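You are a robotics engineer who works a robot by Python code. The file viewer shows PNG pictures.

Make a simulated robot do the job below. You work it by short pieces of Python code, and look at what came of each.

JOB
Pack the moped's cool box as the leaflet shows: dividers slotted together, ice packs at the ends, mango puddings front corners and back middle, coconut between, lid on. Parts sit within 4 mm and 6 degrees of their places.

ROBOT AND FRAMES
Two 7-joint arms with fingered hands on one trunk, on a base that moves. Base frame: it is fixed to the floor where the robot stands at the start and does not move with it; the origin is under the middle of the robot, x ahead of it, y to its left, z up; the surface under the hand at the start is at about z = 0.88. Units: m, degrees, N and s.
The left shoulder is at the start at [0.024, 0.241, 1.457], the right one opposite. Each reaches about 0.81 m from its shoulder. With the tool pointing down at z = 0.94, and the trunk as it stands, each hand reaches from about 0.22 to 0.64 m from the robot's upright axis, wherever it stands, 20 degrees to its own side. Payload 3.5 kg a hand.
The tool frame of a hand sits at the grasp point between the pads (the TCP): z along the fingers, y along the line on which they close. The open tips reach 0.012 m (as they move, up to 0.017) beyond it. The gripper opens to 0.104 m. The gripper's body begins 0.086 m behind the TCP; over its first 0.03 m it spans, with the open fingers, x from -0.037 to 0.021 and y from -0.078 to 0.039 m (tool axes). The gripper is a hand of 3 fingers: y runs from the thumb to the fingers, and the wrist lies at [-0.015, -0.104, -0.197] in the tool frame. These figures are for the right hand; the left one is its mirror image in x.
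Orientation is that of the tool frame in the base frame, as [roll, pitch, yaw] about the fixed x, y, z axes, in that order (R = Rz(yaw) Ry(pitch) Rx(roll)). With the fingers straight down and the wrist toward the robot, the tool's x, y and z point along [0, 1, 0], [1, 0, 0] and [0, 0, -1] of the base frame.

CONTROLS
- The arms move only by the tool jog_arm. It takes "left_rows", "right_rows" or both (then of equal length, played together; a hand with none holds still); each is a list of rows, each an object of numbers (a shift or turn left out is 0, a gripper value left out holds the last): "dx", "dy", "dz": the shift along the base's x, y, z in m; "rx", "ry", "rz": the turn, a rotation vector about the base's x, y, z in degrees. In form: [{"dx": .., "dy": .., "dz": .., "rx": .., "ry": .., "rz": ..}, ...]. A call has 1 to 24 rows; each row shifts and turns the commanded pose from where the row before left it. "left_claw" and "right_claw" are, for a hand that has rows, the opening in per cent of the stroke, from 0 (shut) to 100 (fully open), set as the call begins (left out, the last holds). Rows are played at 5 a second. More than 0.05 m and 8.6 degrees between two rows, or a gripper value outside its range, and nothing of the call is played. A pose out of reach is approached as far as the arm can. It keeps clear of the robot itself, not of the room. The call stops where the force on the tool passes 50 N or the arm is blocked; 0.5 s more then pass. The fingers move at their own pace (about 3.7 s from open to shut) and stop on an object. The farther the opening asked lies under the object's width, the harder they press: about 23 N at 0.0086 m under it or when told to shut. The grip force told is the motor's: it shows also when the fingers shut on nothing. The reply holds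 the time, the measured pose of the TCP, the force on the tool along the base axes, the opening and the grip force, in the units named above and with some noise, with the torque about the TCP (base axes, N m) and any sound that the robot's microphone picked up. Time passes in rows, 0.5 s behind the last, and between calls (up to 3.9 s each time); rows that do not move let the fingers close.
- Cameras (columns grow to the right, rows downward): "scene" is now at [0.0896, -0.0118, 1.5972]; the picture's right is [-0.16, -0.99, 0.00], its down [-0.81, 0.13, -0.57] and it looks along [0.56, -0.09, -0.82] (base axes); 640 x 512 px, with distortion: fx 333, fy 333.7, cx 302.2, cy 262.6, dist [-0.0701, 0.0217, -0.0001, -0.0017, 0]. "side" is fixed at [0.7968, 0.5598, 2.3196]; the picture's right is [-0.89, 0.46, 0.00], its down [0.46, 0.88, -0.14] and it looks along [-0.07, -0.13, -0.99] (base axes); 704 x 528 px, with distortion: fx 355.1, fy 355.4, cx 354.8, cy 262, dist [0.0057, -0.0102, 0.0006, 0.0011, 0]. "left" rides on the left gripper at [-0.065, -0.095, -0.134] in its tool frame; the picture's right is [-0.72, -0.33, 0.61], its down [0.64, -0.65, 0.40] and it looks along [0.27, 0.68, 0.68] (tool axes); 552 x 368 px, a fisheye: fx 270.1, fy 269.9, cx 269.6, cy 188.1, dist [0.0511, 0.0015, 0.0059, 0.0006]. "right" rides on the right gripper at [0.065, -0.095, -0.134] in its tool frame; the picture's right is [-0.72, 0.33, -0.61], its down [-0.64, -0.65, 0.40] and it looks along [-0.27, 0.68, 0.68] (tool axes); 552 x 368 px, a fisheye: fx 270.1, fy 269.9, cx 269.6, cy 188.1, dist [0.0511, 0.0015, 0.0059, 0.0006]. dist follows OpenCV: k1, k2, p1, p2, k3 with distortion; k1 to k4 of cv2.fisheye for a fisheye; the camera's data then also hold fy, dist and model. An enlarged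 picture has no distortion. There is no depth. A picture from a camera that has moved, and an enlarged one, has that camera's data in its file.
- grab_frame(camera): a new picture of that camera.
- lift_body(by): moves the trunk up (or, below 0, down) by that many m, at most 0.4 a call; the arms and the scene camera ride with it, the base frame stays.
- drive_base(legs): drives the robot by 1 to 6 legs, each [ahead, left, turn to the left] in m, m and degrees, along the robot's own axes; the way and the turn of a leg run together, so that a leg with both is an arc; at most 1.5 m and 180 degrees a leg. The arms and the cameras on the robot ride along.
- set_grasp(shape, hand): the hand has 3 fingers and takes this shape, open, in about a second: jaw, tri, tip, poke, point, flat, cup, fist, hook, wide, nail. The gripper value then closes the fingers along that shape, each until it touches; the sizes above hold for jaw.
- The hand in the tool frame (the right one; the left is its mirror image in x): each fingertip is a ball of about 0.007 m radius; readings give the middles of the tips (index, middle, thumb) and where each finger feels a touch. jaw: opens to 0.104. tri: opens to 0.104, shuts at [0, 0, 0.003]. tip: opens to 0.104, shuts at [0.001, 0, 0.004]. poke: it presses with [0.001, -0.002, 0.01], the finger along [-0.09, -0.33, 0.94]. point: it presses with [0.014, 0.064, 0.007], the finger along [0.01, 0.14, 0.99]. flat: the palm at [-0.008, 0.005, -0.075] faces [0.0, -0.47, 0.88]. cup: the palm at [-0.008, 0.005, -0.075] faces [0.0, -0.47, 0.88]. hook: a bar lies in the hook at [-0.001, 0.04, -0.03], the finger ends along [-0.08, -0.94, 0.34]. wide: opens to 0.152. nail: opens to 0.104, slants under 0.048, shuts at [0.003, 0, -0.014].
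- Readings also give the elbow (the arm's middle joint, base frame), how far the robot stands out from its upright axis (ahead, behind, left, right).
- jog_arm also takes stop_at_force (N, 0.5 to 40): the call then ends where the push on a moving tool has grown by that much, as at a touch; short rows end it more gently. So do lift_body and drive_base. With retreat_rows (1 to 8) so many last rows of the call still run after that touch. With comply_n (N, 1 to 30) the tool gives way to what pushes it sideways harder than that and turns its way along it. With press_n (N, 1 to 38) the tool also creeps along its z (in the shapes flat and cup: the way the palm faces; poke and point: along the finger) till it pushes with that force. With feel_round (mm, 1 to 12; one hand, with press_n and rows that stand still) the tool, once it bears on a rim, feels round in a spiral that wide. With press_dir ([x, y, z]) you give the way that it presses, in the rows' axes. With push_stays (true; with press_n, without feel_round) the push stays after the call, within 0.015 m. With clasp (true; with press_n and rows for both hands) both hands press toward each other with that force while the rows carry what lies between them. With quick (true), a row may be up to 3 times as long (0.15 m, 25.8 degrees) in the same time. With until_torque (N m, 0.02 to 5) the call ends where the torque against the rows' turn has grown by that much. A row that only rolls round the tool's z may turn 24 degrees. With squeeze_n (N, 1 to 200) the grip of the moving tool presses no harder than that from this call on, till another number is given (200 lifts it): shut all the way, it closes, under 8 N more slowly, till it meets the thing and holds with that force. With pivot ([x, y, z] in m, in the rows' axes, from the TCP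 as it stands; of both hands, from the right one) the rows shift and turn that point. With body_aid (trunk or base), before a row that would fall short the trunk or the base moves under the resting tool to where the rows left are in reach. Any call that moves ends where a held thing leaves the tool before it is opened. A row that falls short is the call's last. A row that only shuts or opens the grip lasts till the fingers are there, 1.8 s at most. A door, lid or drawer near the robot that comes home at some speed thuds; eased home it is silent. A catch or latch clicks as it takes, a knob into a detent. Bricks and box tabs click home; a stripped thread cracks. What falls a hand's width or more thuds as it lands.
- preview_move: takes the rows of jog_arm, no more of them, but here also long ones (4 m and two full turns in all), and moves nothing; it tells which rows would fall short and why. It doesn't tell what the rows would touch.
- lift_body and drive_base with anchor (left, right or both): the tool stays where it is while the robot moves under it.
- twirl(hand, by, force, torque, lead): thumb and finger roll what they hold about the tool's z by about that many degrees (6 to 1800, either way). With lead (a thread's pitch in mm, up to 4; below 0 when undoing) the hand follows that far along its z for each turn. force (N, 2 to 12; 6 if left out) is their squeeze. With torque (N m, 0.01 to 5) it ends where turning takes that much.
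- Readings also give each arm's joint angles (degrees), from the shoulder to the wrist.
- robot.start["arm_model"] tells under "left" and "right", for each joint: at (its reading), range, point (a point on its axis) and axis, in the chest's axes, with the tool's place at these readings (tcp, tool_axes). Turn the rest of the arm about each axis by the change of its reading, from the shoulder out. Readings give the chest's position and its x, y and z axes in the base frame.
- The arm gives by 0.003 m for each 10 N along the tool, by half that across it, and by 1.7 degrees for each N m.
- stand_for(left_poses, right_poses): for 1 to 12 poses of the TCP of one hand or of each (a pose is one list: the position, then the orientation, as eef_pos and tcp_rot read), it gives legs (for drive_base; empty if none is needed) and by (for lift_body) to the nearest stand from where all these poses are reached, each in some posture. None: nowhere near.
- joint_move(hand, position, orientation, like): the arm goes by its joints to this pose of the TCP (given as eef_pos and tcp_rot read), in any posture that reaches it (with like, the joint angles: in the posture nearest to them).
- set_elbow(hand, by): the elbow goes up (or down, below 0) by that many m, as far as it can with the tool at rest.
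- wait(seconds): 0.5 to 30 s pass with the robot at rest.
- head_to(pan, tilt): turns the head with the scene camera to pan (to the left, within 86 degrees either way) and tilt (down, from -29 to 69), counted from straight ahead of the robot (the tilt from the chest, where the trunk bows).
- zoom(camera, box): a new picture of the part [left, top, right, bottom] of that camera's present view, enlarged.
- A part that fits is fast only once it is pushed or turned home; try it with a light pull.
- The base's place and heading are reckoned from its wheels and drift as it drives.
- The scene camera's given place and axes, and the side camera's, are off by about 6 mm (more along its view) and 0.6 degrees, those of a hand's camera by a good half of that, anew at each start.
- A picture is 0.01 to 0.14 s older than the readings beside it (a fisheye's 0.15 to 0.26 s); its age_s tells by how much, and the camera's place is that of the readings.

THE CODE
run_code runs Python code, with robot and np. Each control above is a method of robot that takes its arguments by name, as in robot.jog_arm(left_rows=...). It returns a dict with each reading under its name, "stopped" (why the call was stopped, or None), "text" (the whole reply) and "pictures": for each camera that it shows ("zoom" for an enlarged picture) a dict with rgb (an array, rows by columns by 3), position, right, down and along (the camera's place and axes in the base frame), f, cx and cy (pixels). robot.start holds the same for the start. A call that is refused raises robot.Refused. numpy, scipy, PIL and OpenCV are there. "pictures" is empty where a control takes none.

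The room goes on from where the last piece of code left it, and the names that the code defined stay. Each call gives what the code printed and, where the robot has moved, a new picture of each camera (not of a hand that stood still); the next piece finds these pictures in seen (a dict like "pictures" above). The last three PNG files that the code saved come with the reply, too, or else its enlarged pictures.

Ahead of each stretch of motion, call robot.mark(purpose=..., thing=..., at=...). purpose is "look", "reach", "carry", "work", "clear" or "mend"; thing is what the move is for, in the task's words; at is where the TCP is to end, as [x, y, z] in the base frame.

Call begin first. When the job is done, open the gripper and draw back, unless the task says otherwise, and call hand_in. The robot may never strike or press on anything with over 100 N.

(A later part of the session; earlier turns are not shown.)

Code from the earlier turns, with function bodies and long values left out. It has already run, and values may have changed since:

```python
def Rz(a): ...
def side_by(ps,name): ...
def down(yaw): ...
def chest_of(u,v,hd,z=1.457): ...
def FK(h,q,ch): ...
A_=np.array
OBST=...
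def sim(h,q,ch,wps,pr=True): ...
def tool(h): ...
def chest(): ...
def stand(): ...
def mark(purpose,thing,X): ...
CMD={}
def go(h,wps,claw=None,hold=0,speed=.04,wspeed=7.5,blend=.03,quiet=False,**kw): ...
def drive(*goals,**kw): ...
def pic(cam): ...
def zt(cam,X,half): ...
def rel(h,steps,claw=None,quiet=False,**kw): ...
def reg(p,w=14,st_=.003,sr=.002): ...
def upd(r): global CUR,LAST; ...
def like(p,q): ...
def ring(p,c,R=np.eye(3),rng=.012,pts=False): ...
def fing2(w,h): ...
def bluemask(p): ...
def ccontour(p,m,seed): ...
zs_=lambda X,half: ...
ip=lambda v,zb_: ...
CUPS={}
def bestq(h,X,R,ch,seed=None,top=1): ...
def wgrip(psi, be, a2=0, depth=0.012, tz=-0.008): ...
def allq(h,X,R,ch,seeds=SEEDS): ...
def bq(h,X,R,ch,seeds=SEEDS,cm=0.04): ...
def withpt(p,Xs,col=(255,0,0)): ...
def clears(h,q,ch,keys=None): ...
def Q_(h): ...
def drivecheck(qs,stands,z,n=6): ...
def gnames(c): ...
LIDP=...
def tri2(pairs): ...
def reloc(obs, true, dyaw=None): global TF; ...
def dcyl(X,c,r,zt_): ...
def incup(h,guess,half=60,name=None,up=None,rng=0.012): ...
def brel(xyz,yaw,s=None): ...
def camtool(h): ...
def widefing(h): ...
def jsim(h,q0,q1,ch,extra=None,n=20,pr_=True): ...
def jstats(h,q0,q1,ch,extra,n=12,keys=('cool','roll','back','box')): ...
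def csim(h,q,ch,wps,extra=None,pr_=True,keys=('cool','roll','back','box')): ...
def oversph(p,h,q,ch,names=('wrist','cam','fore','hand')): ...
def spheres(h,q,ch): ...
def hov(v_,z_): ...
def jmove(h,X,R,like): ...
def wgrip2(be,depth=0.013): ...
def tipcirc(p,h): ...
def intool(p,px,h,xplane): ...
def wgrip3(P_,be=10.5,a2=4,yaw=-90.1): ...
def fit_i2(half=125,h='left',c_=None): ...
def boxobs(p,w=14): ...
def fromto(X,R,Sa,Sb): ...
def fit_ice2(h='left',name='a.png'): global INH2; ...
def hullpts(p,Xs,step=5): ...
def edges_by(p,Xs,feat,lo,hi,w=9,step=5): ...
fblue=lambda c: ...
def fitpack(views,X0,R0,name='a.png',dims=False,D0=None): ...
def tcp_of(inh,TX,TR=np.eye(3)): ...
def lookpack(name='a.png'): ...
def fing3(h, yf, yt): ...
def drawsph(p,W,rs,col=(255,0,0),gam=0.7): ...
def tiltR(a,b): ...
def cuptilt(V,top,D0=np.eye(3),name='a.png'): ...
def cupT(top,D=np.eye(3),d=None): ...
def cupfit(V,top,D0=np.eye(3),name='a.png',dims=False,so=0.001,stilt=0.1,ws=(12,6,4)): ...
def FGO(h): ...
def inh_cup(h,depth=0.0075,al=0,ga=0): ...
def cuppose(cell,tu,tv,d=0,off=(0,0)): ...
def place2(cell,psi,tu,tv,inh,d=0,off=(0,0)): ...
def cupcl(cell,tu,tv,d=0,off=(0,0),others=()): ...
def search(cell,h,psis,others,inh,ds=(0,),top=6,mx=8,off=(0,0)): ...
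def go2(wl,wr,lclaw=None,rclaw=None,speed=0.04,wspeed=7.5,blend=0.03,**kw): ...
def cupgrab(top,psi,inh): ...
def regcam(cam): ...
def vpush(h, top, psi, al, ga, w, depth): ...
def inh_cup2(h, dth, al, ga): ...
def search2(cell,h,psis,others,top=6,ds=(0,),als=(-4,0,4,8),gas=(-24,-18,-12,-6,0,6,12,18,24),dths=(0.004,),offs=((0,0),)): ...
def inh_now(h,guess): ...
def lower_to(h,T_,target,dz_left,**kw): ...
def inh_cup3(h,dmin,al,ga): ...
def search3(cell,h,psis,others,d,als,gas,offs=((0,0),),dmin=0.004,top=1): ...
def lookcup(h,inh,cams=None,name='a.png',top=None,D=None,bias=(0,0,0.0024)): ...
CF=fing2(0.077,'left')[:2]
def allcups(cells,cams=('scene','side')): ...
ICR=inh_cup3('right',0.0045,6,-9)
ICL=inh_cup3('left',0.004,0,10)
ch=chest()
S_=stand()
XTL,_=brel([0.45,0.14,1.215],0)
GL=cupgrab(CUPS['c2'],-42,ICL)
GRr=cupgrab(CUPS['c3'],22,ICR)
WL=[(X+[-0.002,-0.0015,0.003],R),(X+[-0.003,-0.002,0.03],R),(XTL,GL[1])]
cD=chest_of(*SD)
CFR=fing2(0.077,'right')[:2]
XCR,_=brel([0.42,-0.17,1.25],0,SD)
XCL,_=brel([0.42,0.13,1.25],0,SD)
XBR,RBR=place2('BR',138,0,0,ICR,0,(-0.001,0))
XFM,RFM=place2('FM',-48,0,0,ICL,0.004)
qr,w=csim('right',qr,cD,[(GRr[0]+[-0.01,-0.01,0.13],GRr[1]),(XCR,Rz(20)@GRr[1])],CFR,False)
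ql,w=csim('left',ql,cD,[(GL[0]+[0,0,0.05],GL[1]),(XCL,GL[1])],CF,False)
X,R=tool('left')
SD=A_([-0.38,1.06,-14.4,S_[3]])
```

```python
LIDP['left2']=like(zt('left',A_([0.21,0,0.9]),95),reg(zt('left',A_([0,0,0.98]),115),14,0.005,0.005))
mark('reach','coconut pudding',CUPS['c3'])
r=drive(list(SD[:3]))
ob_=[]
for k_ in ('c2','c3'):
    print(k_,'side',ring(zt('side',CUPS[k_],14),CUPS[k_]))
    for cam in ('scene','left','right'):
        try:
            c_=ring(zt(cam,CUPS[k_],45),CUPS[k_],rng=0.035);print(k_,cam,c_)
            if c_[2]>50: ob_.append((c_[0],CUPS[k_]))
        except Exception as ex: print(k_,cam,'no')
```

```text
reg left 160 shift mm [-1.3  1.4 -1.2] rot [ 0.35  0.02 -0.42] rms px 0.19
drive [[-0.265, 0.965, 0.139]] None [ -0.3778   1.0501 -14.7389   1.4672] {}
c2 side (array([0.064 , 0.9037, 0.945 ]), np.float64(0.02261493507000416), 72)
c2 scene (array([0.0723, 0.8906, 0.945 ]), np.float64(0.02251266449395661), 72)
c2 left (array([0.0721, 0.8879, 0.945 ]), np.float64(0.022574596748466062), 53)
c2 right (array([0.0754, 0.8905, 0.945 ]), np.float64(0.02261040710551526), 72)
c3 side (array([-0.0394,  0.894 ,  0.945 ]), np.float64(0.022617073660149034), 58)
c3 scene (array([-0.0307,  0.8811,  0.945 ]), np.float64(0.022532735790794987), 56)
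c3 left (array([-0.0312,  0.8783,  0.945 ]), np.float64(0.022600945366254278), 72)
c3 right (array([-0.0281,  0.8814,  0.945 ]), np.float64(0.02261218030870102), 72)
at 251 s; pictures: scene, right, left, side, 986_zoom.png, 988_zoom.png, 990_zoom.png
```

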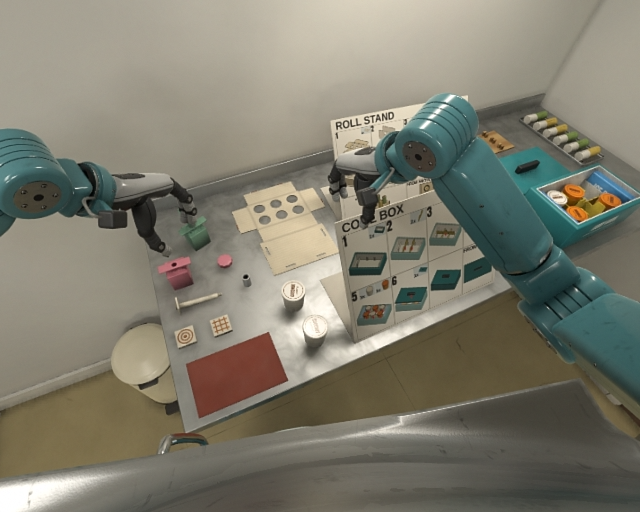

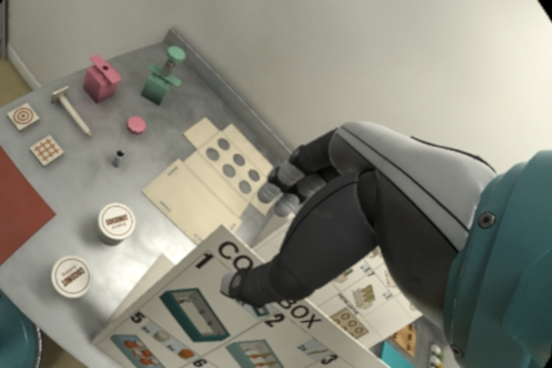

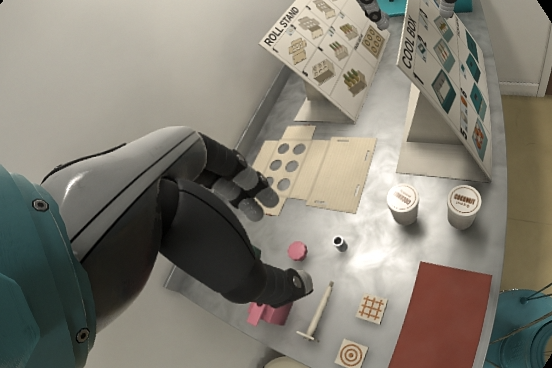

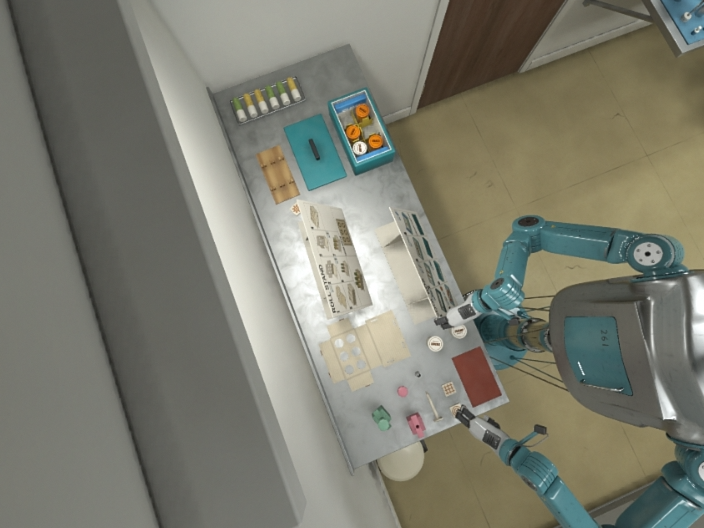

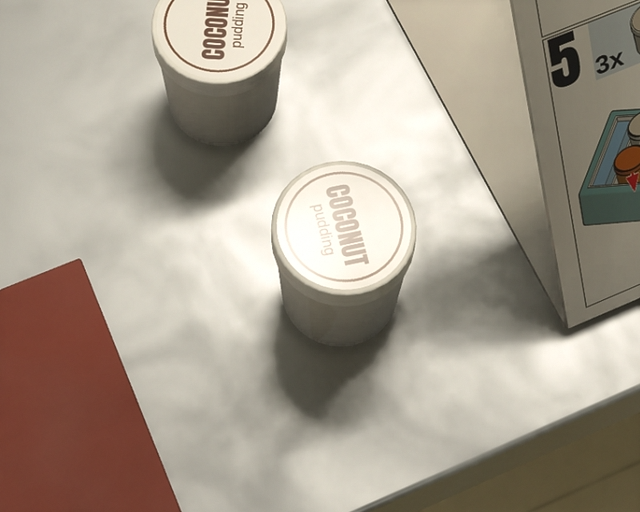

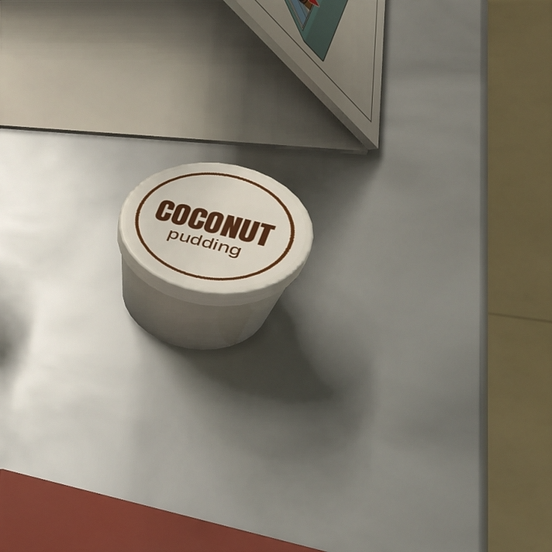

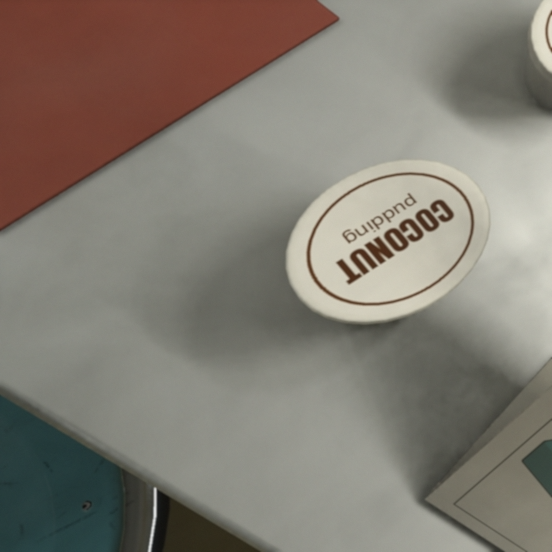

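```python
import inspect
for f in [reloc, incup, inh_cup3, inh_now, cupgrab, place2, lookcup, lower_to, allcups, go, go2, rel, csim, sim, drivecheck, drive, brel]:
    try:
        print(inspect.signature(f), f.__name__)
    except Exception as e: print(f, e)
print(ob_)
print(stand(), tool('right'), tool('left'))
print(CUPS)
```

```text
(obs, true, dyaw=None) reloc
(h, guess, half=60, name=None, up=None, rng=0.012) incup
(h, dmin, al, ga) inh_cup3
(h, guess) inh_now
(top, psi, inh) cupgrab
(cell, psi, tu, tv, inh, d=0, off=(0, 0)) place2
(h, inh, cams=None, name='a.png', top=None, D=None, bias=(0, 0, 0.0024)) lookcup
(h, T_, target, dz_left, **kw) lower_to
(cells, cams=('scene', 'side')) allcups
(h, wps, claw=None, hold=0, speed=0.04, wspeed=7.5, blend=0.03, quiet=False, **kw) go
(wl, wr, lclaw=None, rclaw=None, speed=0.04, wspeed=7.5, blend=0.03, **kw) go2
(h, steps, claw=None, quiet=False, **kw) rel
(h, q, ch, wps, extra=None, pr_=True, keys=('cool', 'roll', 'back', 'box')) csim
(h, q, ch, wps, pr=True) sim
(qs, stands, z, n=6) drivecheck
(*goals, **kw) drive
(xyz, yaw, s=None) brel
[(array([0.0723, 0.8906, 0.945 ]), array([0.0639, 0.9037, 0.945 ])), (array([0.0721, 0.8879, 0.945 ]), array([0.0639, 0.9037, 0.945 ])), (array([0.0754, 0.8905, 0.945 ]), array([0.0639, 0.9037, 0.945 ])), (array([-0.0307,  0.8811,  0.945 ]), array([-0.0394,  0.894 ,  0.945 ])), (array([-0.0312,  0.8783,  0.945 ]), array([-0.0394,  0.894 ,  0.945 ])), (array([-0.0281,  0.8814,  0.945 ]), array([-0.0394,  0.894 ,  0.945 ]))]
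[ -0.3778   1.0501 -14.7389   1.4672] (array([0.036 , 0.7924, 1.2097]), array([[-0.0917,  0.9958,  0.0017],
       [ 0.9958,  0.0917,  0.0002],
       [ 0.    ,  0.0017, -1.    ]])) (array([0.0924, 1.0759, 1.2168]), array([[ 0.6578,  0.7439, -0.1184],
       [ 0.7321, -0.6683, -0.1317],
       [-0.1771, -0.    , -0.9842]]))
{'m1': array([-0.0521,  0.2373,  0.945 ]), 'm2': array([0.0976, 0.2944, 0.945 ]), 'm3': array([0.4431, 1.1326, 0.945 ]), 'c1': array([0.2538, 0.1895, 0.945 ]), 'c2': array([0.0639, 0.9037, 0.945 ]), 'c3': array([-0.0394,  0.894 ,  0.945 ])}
at 251 s; pictures: none, as the robot has not moved
```

```python
print(reloc([o[0] for o in ob_],[o[1] for o in ob_],0))
print(stand(), tool('right')[0], tool('left')[0])
ICR=inh_cup3('right',0.0045,6,-9); GRr=cupgrab(CUPS['c3'],22,ICR)
ICL=inh_cup3('left',0.004,0,10); GL=cupgrab(CUPS['c2'],-42,ICL)
print(GRr, GL)
print(ICR, ICL)
p=pic('scene')
from PIL import Image
Image.fromarray(p['rgb']).resize((1280,1024)).save('a.png')
p=pic('side'); Image.fromarray(p['rgb']).resize((1408,1056)).save('b.png')
```

```text
TF [ 0.4408 -0.0905 -4.7611  0.    ] -> [ 0.449  -0.1051 -4.7611  0.    ] res mm [[-0.9, 0.8], [-1.4, -1.9], [2.1, 0.5], [-0.6, 1.1], [-1.3, -1.7], [2.0, 1.1]] stand [ -0.3872   1.064  -14.7389   1.4672]
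None
[ -0.3872   1.064  -14.7389   1.4672] [0.0267 0.8063 1.2097] [0.083  1.0898 1.2168]
(array([-0.0394,  0.8965,  0.9398]), array([[-0.3852,  0.9221, -0.0371],
       [ 0.9096,  0.3726, -0.1837],
       [-0.1556, -0.1045, -0.9823]])) (array([0.064 , 0.9021, 0.9436]), array([[ 0.659 ,  0.7431, -0.1162],
       [ 0.7319, -0.6691, -0.129 ],
       [-0.1736,  0.    , -0.9848]]))
(array([-0.0031, -0.0037, -0.0046]), array([[-0.0164,  0.9945, -0.1032],
       [ 0.9877, -0.    , -0.1564],
       [-0.1556, -0.1045, -0.9823]])) (array([ 0.0009, -0.0028, -0.0016]), array([[ 0.    ,  1.    ,  0.    ],
       [ 0.9848, -0.    , -0.1736],
       [-0.1736,  0.    , -0.9848]]))
at 251 s; pictures: a.png, b.png
```

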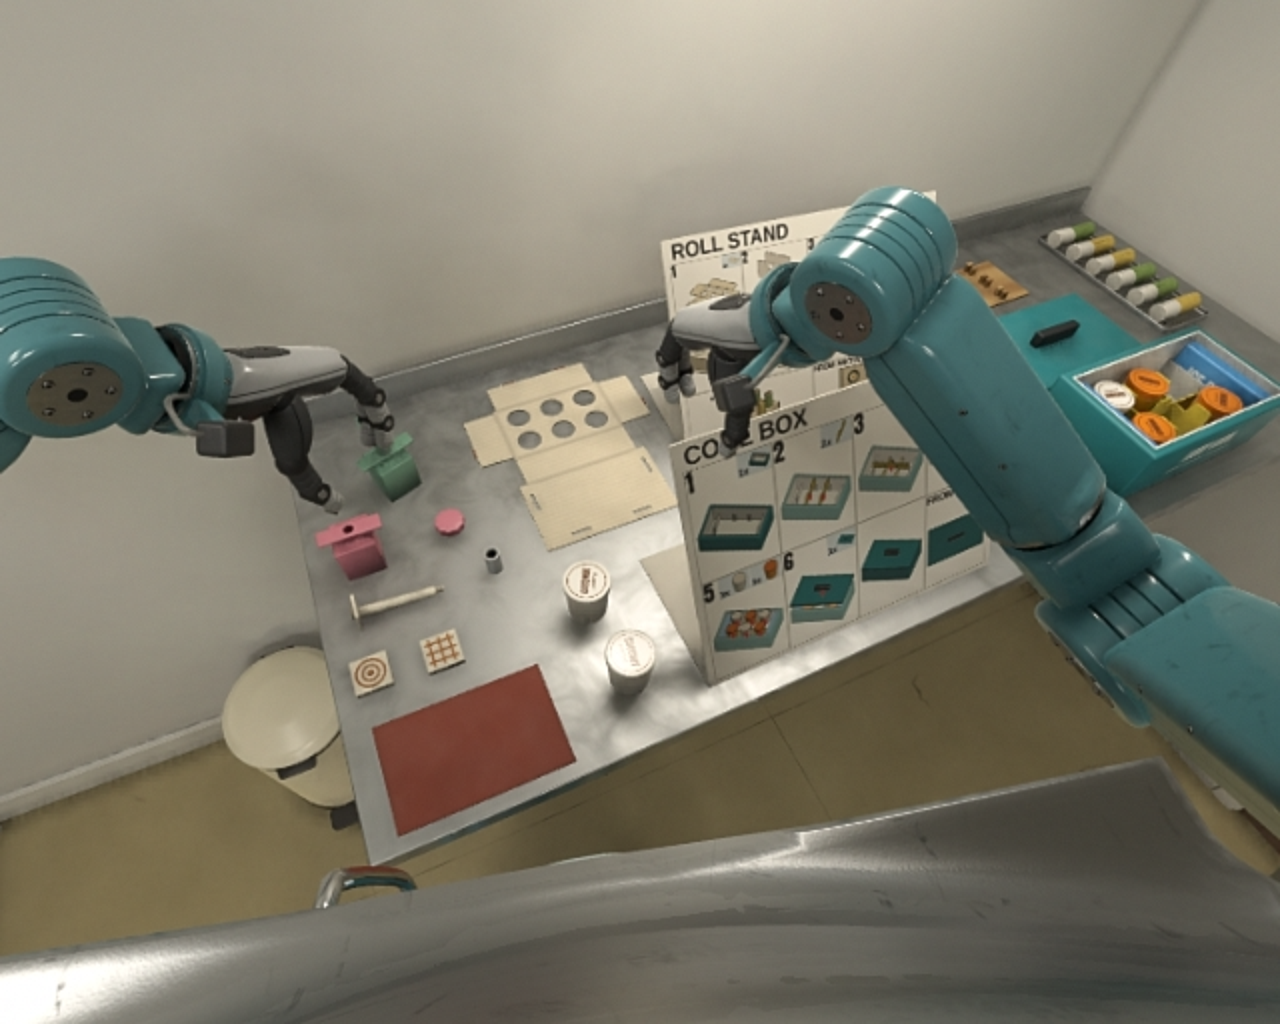

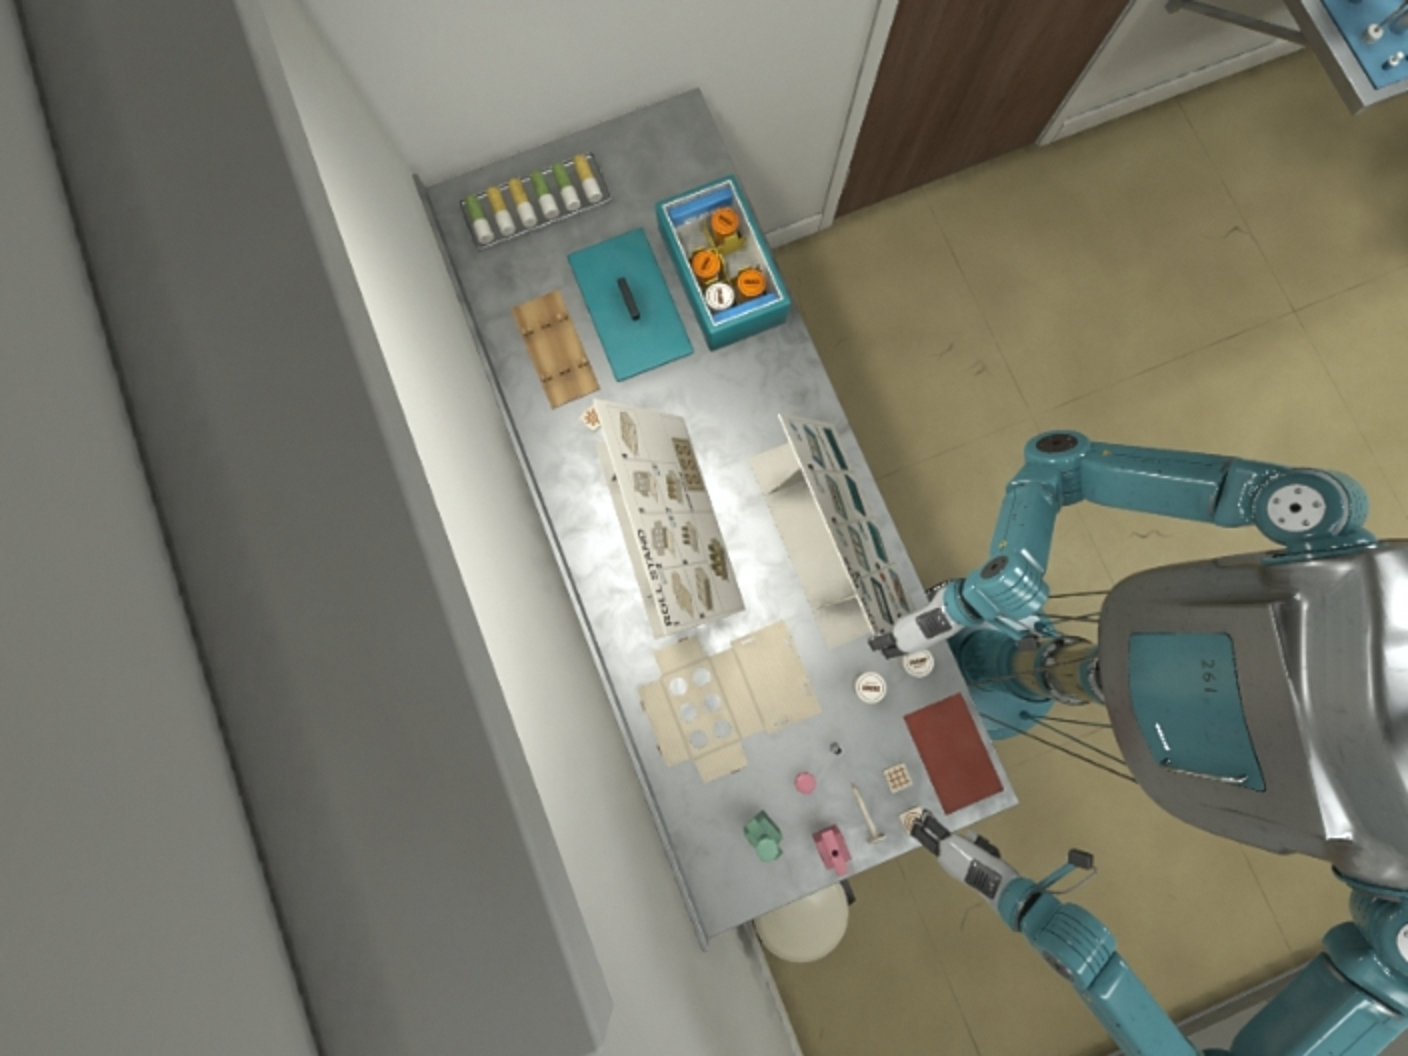

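```python
X0,R0=tool('right')
from scipy.spatial.transform import Rotation as Rot, Slerp
def mixR(A,B,t): return Slerp([0,1],Rot.from_matrix([A,B]))(t).as_matrix()
wps=[(np.array([-0.04,0.885,1.16]),mixR(R0,GRr[1],0.5)),(GRr[0]+[0,0,0.04],GRr[1]),(GRr[0],GRr[1])]
out=csim('right',Q_('right'),chest(),wps)
print(out)
```

```text
[0.004 0.832 1.192] [ 33  26 -35 120  29 -94  25] e 0.000 {} (9,)
[-0.018  0.859  1.176] [ 31  25 -40 124  25 -95  26] e 0.000 {} (9,)
[-0.04   0.885  1.16 ] [ 29  24 -45 127  21 -96  27] e 0.000 {} (9,)
[-0.04   0.887  1.124] [ 26  24 -47 123  18 -90  25] e 0.000 {} (9,)
[-0.04   0.89   1.088] [ 24  25 -50 118  16 -84  23] e 0.000 {} (9,)
[-0.04   0.892  1.052] [ 22  25 -52 113  14 -78  22] e 0.000 {} (9,)
[-0.04   0.894  1.016] [ 21  24 -54 107  12 -72  20] e 0.000 {} (9,)
[-0.039  0.896  0.98 ] [ 20  23 -56 100  10 -66  19] e 0.000 {'cool': (0.077, 'hand')} (9,)
[-0.039  0.896  0.953] [ 19  21 -57  95   9 -61  19] e 0.000 {'cool': (0.072, 'hand')} (9,)
[-0.039  0.896  0.94 ] [ 18  21 -57  92   8 -58  19] e 0.000 {'cool': (0.07, 'hand')} (9,)
(array([ 18.492 ,  20.7733, -57.0627,  92.2022,   7.9895, -58.2334,  19.0731]), 0.07)
at 251 s; pictures: none, as the robot has not moved
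```

```python
mark('reach','coconut pudding',GRr[0])
go('right',[wps[0],wps[1]],claw=75)
p,c,cs=incup('right',CUPS['c3'],name='a.png'); print(c,cs)
```

```text
right tcp [-0.0402  0.8971  0.98  ] rot [-9.1  6.1 21.8] F [0.3 0.7 0. ] T [-0.01  0.02 -0.02] w 0.0778 0.0 q [ 19.  22. -55. 100.  10. -66.  18.] (0.078, 'hand', 'cool') t 252.9
   stopped: None {"right joints allow a turn about the tool's z of": [60.0, -140.0]}
ring [-0.0401  0.8963  0.945 ] r 0.02268 72 scaled [-0.0407  0.8966  0.9459] in tool mm [ 4.7  3.6 34.5] [ 5.1  3.  33.6]
[-0.0401  0.8963  0.945 ] [-0.0407  0.8966  0.9459]
at 253 s; pictures: scene, right, side, 996_zoom.png
```

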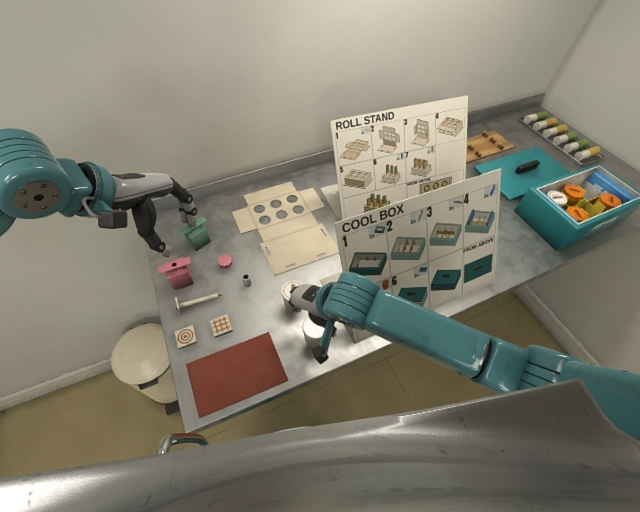

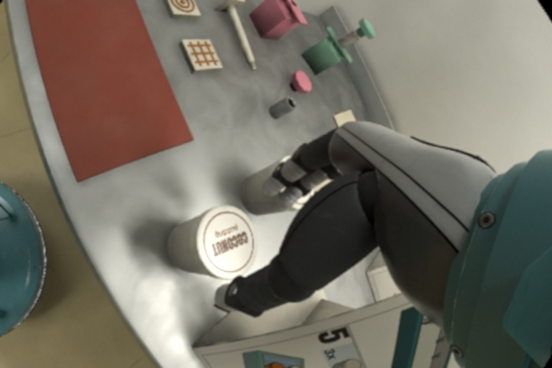

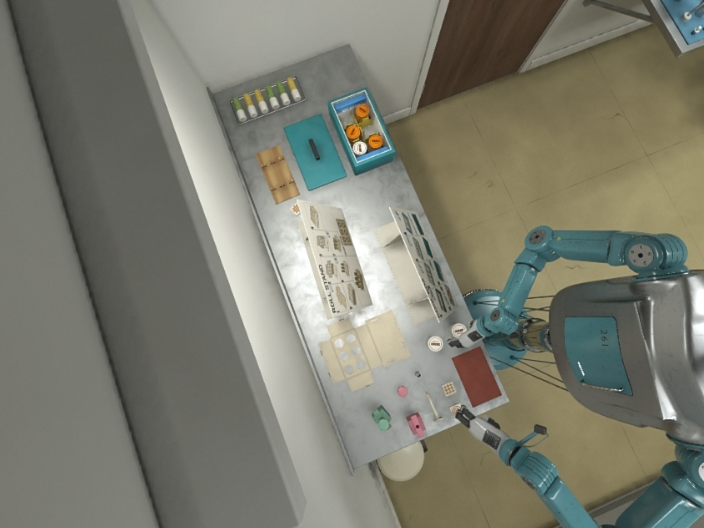

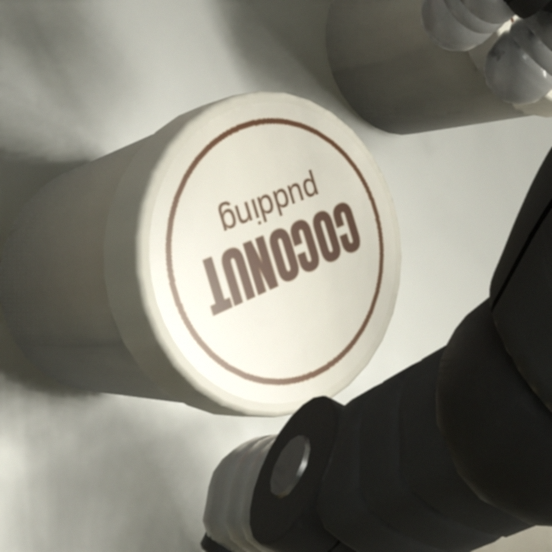

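```python
c3m=np.array([-0.0403,0.8963,0.945])
GRr=cupgrab(c3m,22,ICR)
mark('reach','coconut pudding',GRr[0])
go('right',[(GRr[0],GRr[1])],speed=0.016)
r=rel('right',[[0,0,0]]*7,claw=0,squeeze_n=8)
print(r['text'][-900:])
INR=inh_now('right',c3m); print(INR)
```

```text
right tcp [-0.0408  0.9     0.9402] rot [-8.9  6.3 22.3] F [ 1.2 -0.2  1.2] T [0.03 0.01 0.03] w 0.0778 0.1 q [ 18.  20. -56.  92.   8. -58.  18.] (0.074, 'hand', 'cool') t 254.1
   stopped: None {"right joints allow a turn about the tool's z of": [60.0, -110.0]}
right tcp [-0.0411  0.9     0.94  ] rot [-8.9  6.  22.4] F [ 0.5  0.2 -0.1] T [-0.01 -0.01  0.  ] w 0.0487 8.0 q [ 18.  20. -56.  92.   8. -58.  18.] (0.073, 'hand', 'cool') t 257.0
   stopped: None {'left_mean force': [-0.05, -0.08, -0.06], 'right_mean force': [-0.05, 0.08, -0.1], 'right_touch': [[0.0041, 0.026, 0.0037], [-0.009, 0.0256, 0.0039], [-0.0002, -0.0301, 0.0019]], "right joints allow a turn about the tool's z of": [60.0, -110.0]}
3784]
right_eef_pos: [0.4827, 0.7952, 0.94]
right_tcp_rot: [-173.9, 8.9, 108.6]
right_force: [0.5, 0.2, -0.1]
right_mean force: [-0.05, 0.08, -0.1]
right_wrist_torque: [-0.01, -0.01, 0.0]
right_grip_width: 0.0487
right_finger_force: 8.0
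right_shape: jaw
right_fingertips: [[0.0062, 0.0306, 0.0049], [-0.0108, 0.0311, 0.0043], [-0.0001, -0.0351, 0.0025]]
right_touch: [[0.0041, 0.026, 0.0037], [-0.009, 0.0256, 0.0039], [-0.0002, -0.0301, 0.0019]]
right_joint angles: [17.6, 20.3, -56.2, 92.1, 7.8, -58.2, 17.9]
right_elbow: [0.1637, 0.6437, 1.195]
right joints allow a turn about the tool's z of: [60.0, -110.0]
trunk travel left (down, up): [-0.563, 0.191]
robot x, y, heading: [0.1515, 0.9877, -19.5]
stands out: [0.521, 0.24, 0.528, 0.396]
chest position: [0.1549, 0.9889, 1.4679]
chest axes: [[0.9434, -0.3315, -0.0099], [0.3315, 0.9434, 0.0], [0.0094, -0.0033, 1.0]]
head pan, tilt: [-9.1, 55.3]
ring [-0.0403  0.8956  0.945 ] r 0.02271 39 scaled [-0.041   0.8959  0.9459] in tool mm [-5.1 -1.4 -4.1] [-4.7 -2.  -5. ]
(array([-0.0049, -0.0017, -0.0046]), array([[-0.0163,  0.9945, -0.1037],
       [ 0.9878, -0.    , -0.1556],
       [-0.1547, -0.105 , -0.9824]]))
at 257 s; pictures: scene, right, side, 1001_zoom.png
```

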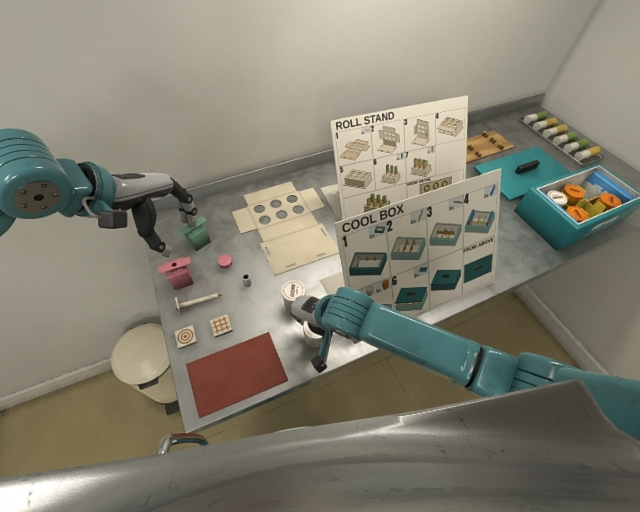

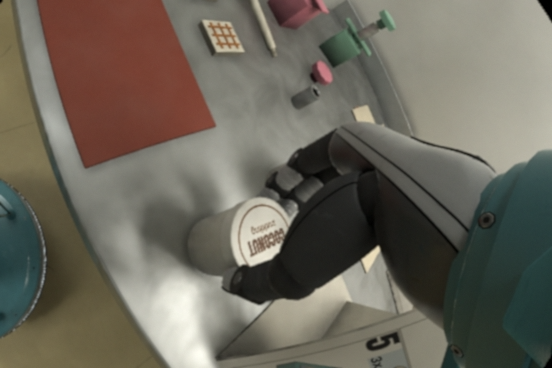

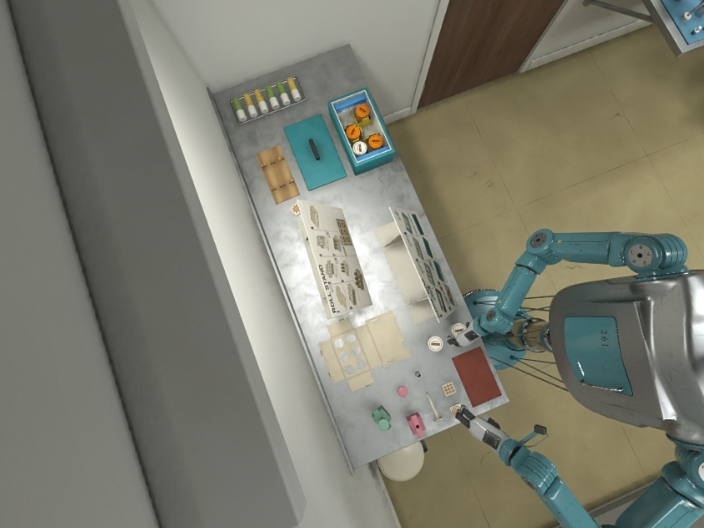

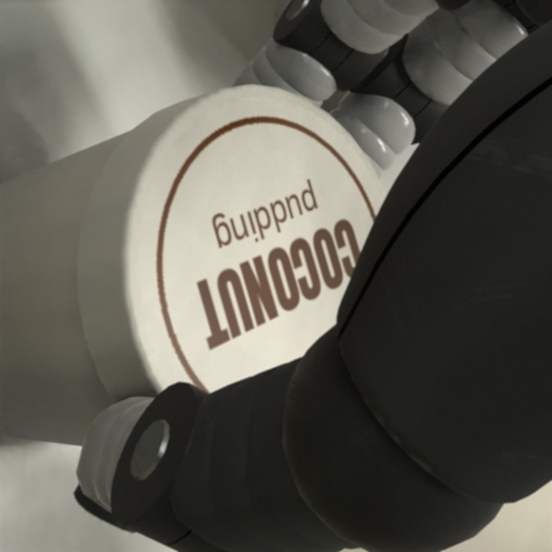

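```python
X0,R0=tool('right')
CR=brel([0.42,-0.17,1.26],0); print(CR)
CRX=CR[0] if isinstance(CR,tuple) else CR
CRR=Rz(20)@GRr[1]
wr=[(X0+[0,0,0.03],R0),(np.array([-0.04,0.895,1.21]),mixR(R0,CRR,0.6)),(CRX,CRR)]
print(csim('right',Q_('right'),chest(),wr))
XL,RL=tool('left')
c2m=CUPS['c2']+[-0.0005,0.001,0]
GL=cupgrab(c2m,-42,ICL)
wl=[(GL[0]+[0,0.01,0.10],GL[1]),(GL[0]+[0,0,0.04],GL[1]),GL]
print(csim('left',Q_('left'),chest(),wl))
```

```text
(array([-0.0242,  0.7931,  1.26  ]), array([[ 0.2544,  0.9671,  0.    ],
       [ 0.9671, -0.2544, -0.    ],
       [ 0.    ,  0.    , -1.    ]]))
[-0.041  0.9    0.97 ] [ 18  22 -55  99   9 -64  18] e 0.000 {} (9,)
[-0.041  0.899  1.007] [ 20  24 -55 105  13 -70  16] e 0.000 {} (9,)
[-0.041  0.898  1.044] [ 23  25 -54 111  17 -76  15] e 0.000 {} (9,)
[-0.041  0.898  1.081] [ 26  25 -52 116  21 -81  14] e 0.000 {} (9,)
[-0.04   0.897  1.118] [ 29  26 -50 120  25 -87  13] e 0.000 {} (9,)
[-0.04   0.896  1.155] [ 33  25 -48 124  30 -92  12] e 0.000 {} (9,)
[-0.04   0.895  1.192] [ 37  24 -46 126  35 -98  12] e 0.000 {} (9,)
[-0.04   0.895  1.21 ] [  40   23  -44  126   38 -100   12] e 0.000 {} (9,)
[-0.035  0.861  1.227] [ 41  28 -39 126  45 -99   6] e 0.000 {} (9,)
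[-0.029  0.827  1.243] [ 42  32 -34 124  52 -98   0] e 0.000 {} (9,)
[-0.024  0.793  1.26 ] [ 44  36 -30 121  59 -98  -7] e 0.000 {} (9,)
(array([ 43.8364,  35.7463, -29.8347, 120.6429,  59.1345, -97.6637,  -6.7026]), 0.076)
[0.081 1.062 1.19 ] [ 60  45 -68 112  55 -61  40] e 0.000 {} (9,)
[0.078 1.035 1.163] [ 58  40 -70 108  50 -60  43] e 0.000 {} (9,)
[0.074 1.008 1.137] [ 56  35 -72 104  45 -59  44] e 0.000 {} (9,)
[0.071 0.981 1.11 ] [ 54  29 -74  98  42 -57  45] e 0.000 {} (9,)
[0.068 0.954 1.083] [ 53  24 -75  92  38 -54  46] e 0.000 {} (9,)
[0.065 0.927 1.057] [ 51  18 -77  84  35 -51  46] e 0.000 {} (9,)
[0.063 0.913 1.044] [ 51  15 -77  79  34 -49  46] e 0.000 {} (9,)
[0.063 0.908 1.014] [ 49  12 -78  73  33 -45  44] e 0.000 {} (9,)
[0.063 0.903 0.984] [ 47   9 -79  65  33 -40  43] e 0.000 {} (9,)
[0.063 0.903 0.957] [ 46   6 -80  58  33 -35  41] e 0.000 {} (9,)
[0.063 0.903 0.944] [ 45   5 -80  54  34 -32  40] e 0.000 {} (9,)
(array([ 45.1922,   4.5314, -80.3492,  53.7491,  33.7714, -31.82  ,  39.6962]), 0.081)
at 257 s; pictures: none, as the robot has not moved
```

```python
mark('carry','coconut pudding',CRX)
go('right',[(wr[0][0],wr[0][1],0.016),wr[1],wr[2]])
print(LAST['right_touch'] if 'right_touch' in LAST else None)
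mark('reach','coconut pudding',GL[0])
go('left',wl[:2],claw=50)
p,c,cs=incup('left',c2m,name='a.png'); print(c,cs)
```

```text
right tcp [-0.0239  0.7919  1.2617] rot [-8.9  5.7 42.1] F [-0.3  0.1 -1.5] T [-0.03 -0.   -0.04] w 0.0484 8.3 q [ 44.  36. -31. 120.  60. -97.  -6.] (0.179, 'hand', 'cool') t 260.0
   stopped: None {'right_touch': [[0.0049, 0.0251, 0.0046], [-0.0088, 0.0251, 0.0038], [-0.0013, -0.0299, 0.0016]], "right joints allow a turn about the tool's z of": [60.0, -180.0]}
[[0.0049, 0.0251, 0.0046], [-0.0088, 0.0251, 0.0038], [-0.0013, -0.0299, 0.0016]]
left tcp [0.063  0.9009 0.9826] rot [-10.2   0.  -41.9] F [0.2 0.1 0.6] T [0.03 0.   0.  ] w 0.0766 0.1 q [ 47.   8. -78.  64.  33. -40.  42.] (0.086, 'hand', 'cool') t 262.7
   stopped: None {'right_touch': [[0.0051, 0.0251, 0.0035], [-0.0094, 0.0251, 0.004], [0.0006, -0.0303, 0.0025]], "left joints allow a turn about the tool's z of": [20.0, -70.0]}
ring [0.0631 0.903  0.945 ] r 0.02257 55 scaled [0.063  0.903  0.9451] in tool mm [ 8.2 -1.3 36.7] [ 8.1 -1.4 36.6]
[0.0631 0.903  0.945 ] [0.063  0.903  0.9451]
at 263 s; pictures: scene, right, left, side, 1006_zoom.png
```

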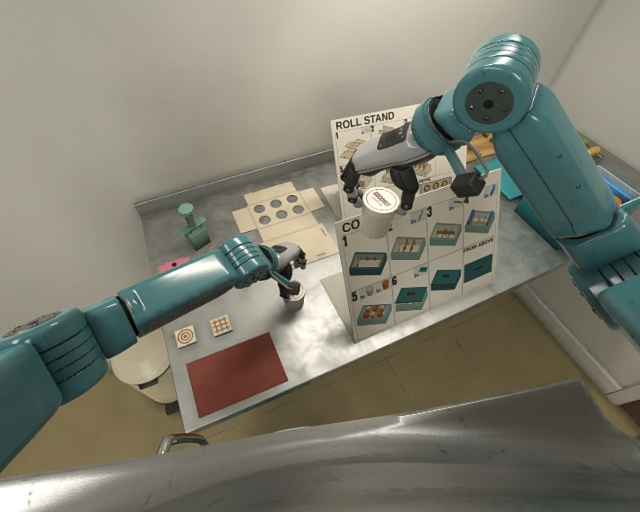

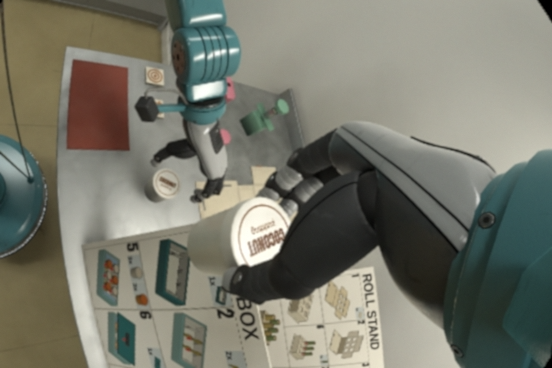

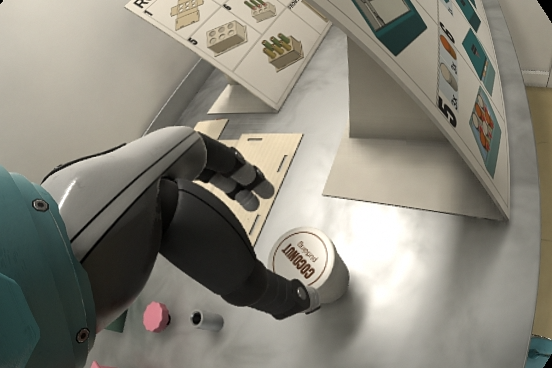

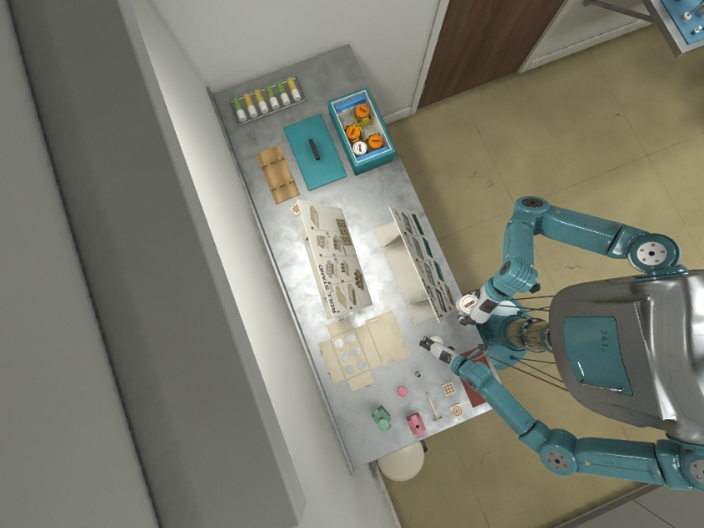

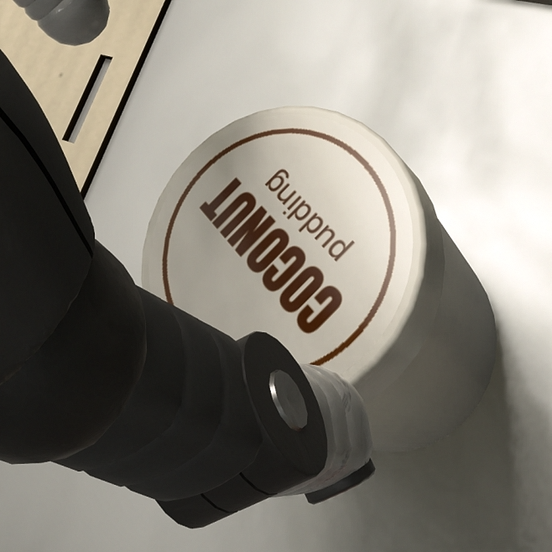

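```python
print(CMD['left'][0] if isinstance(CMD,dict) else CMD)
c2m=np.array([0.063,0.903,0.945])
GL=cupgrab(c2m,-42,ICL); print(GL[0])
mark('reach','coconut pudding',GL[0])
go('left',[(GL[0]+[0,0.0008,0.0003],GL[1])],speed=0.016)
X,R=tool('left'); e=R.T@(c2m-X)-ICL[0]; print('err mm',e*1000)
if np.abs(e).max()<0.002:
    r=rel('left',[[0,0,0]]*7,claw=0,squeeze_n=8)
    print(r['left_fingertips'])
    INL=inh_now('left',c2m); print(INL)
```

```text
[0.5872 0.7896 0.9836]
[0.063  0.9014 0.9436]
left tcp [0.0639 0.9028 0.9442] rot [ -9.7   0.2 -42.1] F [-0.4  0.1  0.7] T [0.01 0.   0.02] w 0.0766 0.1 q [ 44.   4. -79.  54.  33. -33.  38.] (0.098, 'hand', 'cool') t 263.8
   stopped: None {'right_touch': [[0.004, 0.0253, 0.0037], [-0.0093, 0.0246, 0.0042], [-0.0006, -0.0303, 0.0021]], "left joints allow a turn about the tool's z of": [10.0, -50.0]}
err mm [-1.5132  2.0245  0.8744]
at 264 s; pictures: scene, left, side
```

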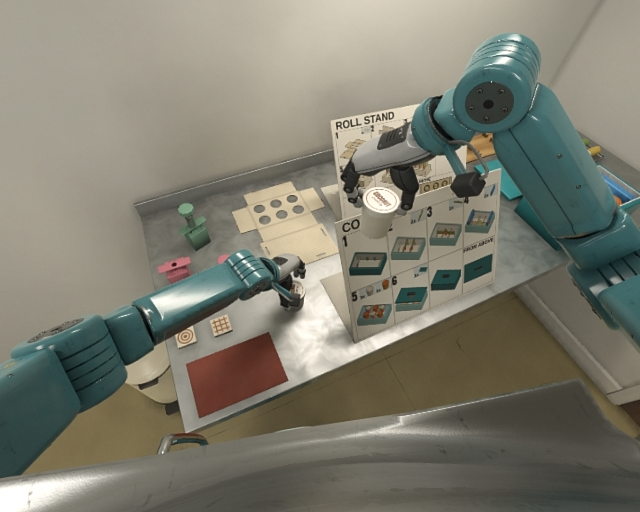

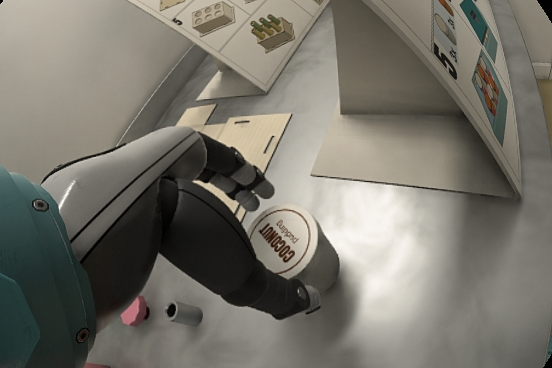

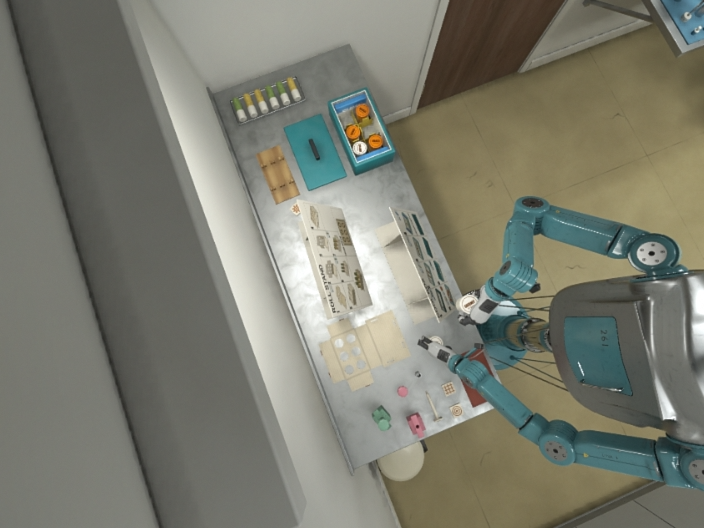

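```python
r=rel('left',[[-0.0007,-0.001,-0.001]]+[[0,0,0]]*6,claw=0,squeeze_n=8)
print(r['left_fingertips'])
INL=inh_now('left',c2m); print(INL)
X,R=tool('left')
for t in r['left_fingertips']: print(((X+R@np.array(t))-c2m)*1000)
```

```text
left tcp [0.0634 0.9025 0.9427] rot [ -9.7   0.2 -42.1] F [0.3 0.1 0.3] T [-0.03 -0.   -0.01] w 0.0535 7.8 q [ 44.   4. -79.  54.  33. -33.  38.] (0.097, 'hand', 'cool') t 265.7
   stopped: None {'left_mean force': [0.07, -0.01, 0.03], 'left_touch': [[-0.0032, 0.0237, 0.0037], None, [-0.0001, -0.0303, 0.0035]], 'right_mean force': [0.07, 0.1, -1.24], 'right_touch': [[0.0036, 0.0248, 0.0042], [-0.0084, 0.0252, 0.0042], [0.0008, -0.0302, 0.0021]], "left joints allow a turn about the tool's z of": [10.0, -50.0]}
[[-0.0065, 0.0305, 0.0036], [0.011, 0.0316, 0.0037], [0.0002, -0.0376, 0.0029]]
ring [0.0653 0.9031 0.945 ] r 0.02283 46 scaled [0.0642 0.9035 0.9467] in tool mm [ 1.3  1.  -2.6] [ 0.6 -0.1 -4.1]
(array([ 0.0009,  0.0005, -0.0034]), array([[-0.0006,  1.    , -0.0034],
       [ 0.9857, -0.    , -0.1685],
       [-0.1685, -0.0034, -0.9857]]))
[ 18.3451 -26.1514  -4.8583]
[ 30.7012 -14.0895  -7.9092]
[-27.7018  24.471   -5.0628]
at 266 s; pictures: scene, left, side, 1012_zoom.png
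```

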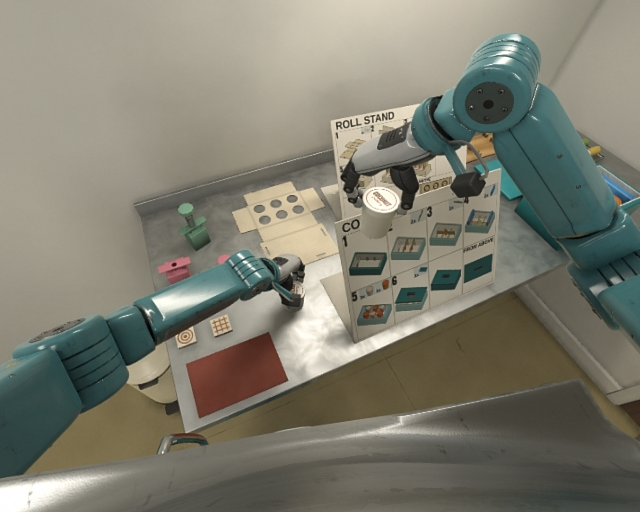

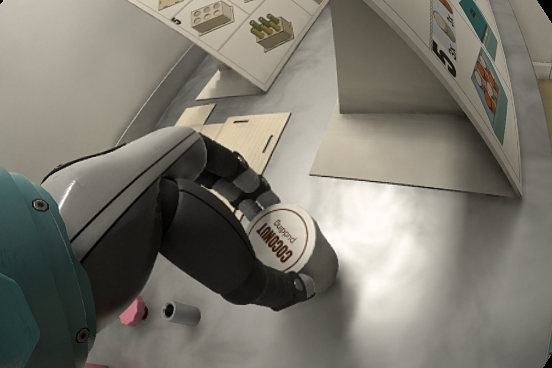

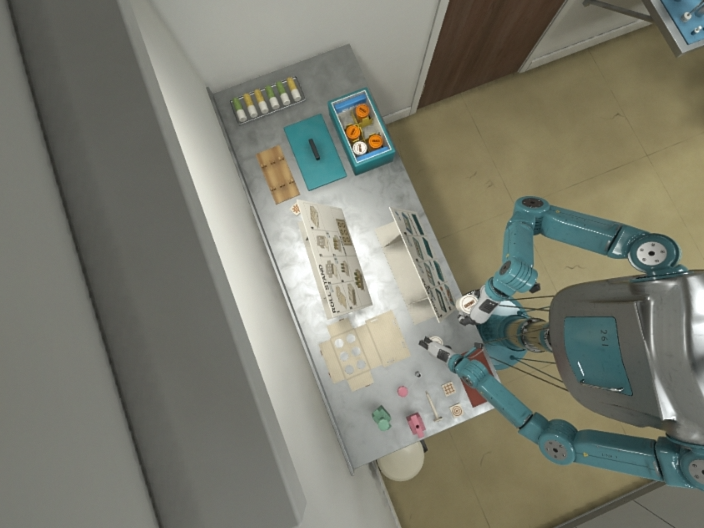

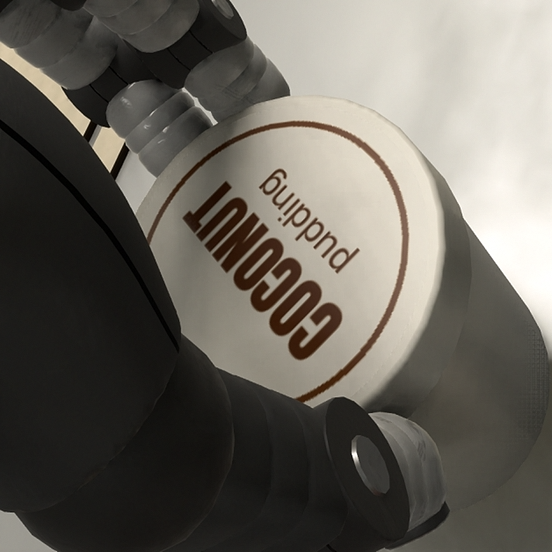

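```python
r=robot.grab_frame(camera='left'); upd(r)
print({k:r[k] for k in r if k.startswith('left_')})
INL=inh_now('left',c2m); print(INL)
```

```text
{}
ring [0.0653 0.9031 0.945 ] r 0.02284 46 scaled [0.0641 0.9035 0.9468] in tool mm [ 1.3  1.  -2.6] [ 0.5 -0.2 -4.2]
(array([ 0.0009,  0.0004, -0.0034]), array([[-0.0006,  1.    , -0.0034],
       [ 0.9857, -0.    , -0.1685],
       [-0.1685, -0.0034, -0.9857]]))
at 266 s; pictures: 1016_zoom.png
```

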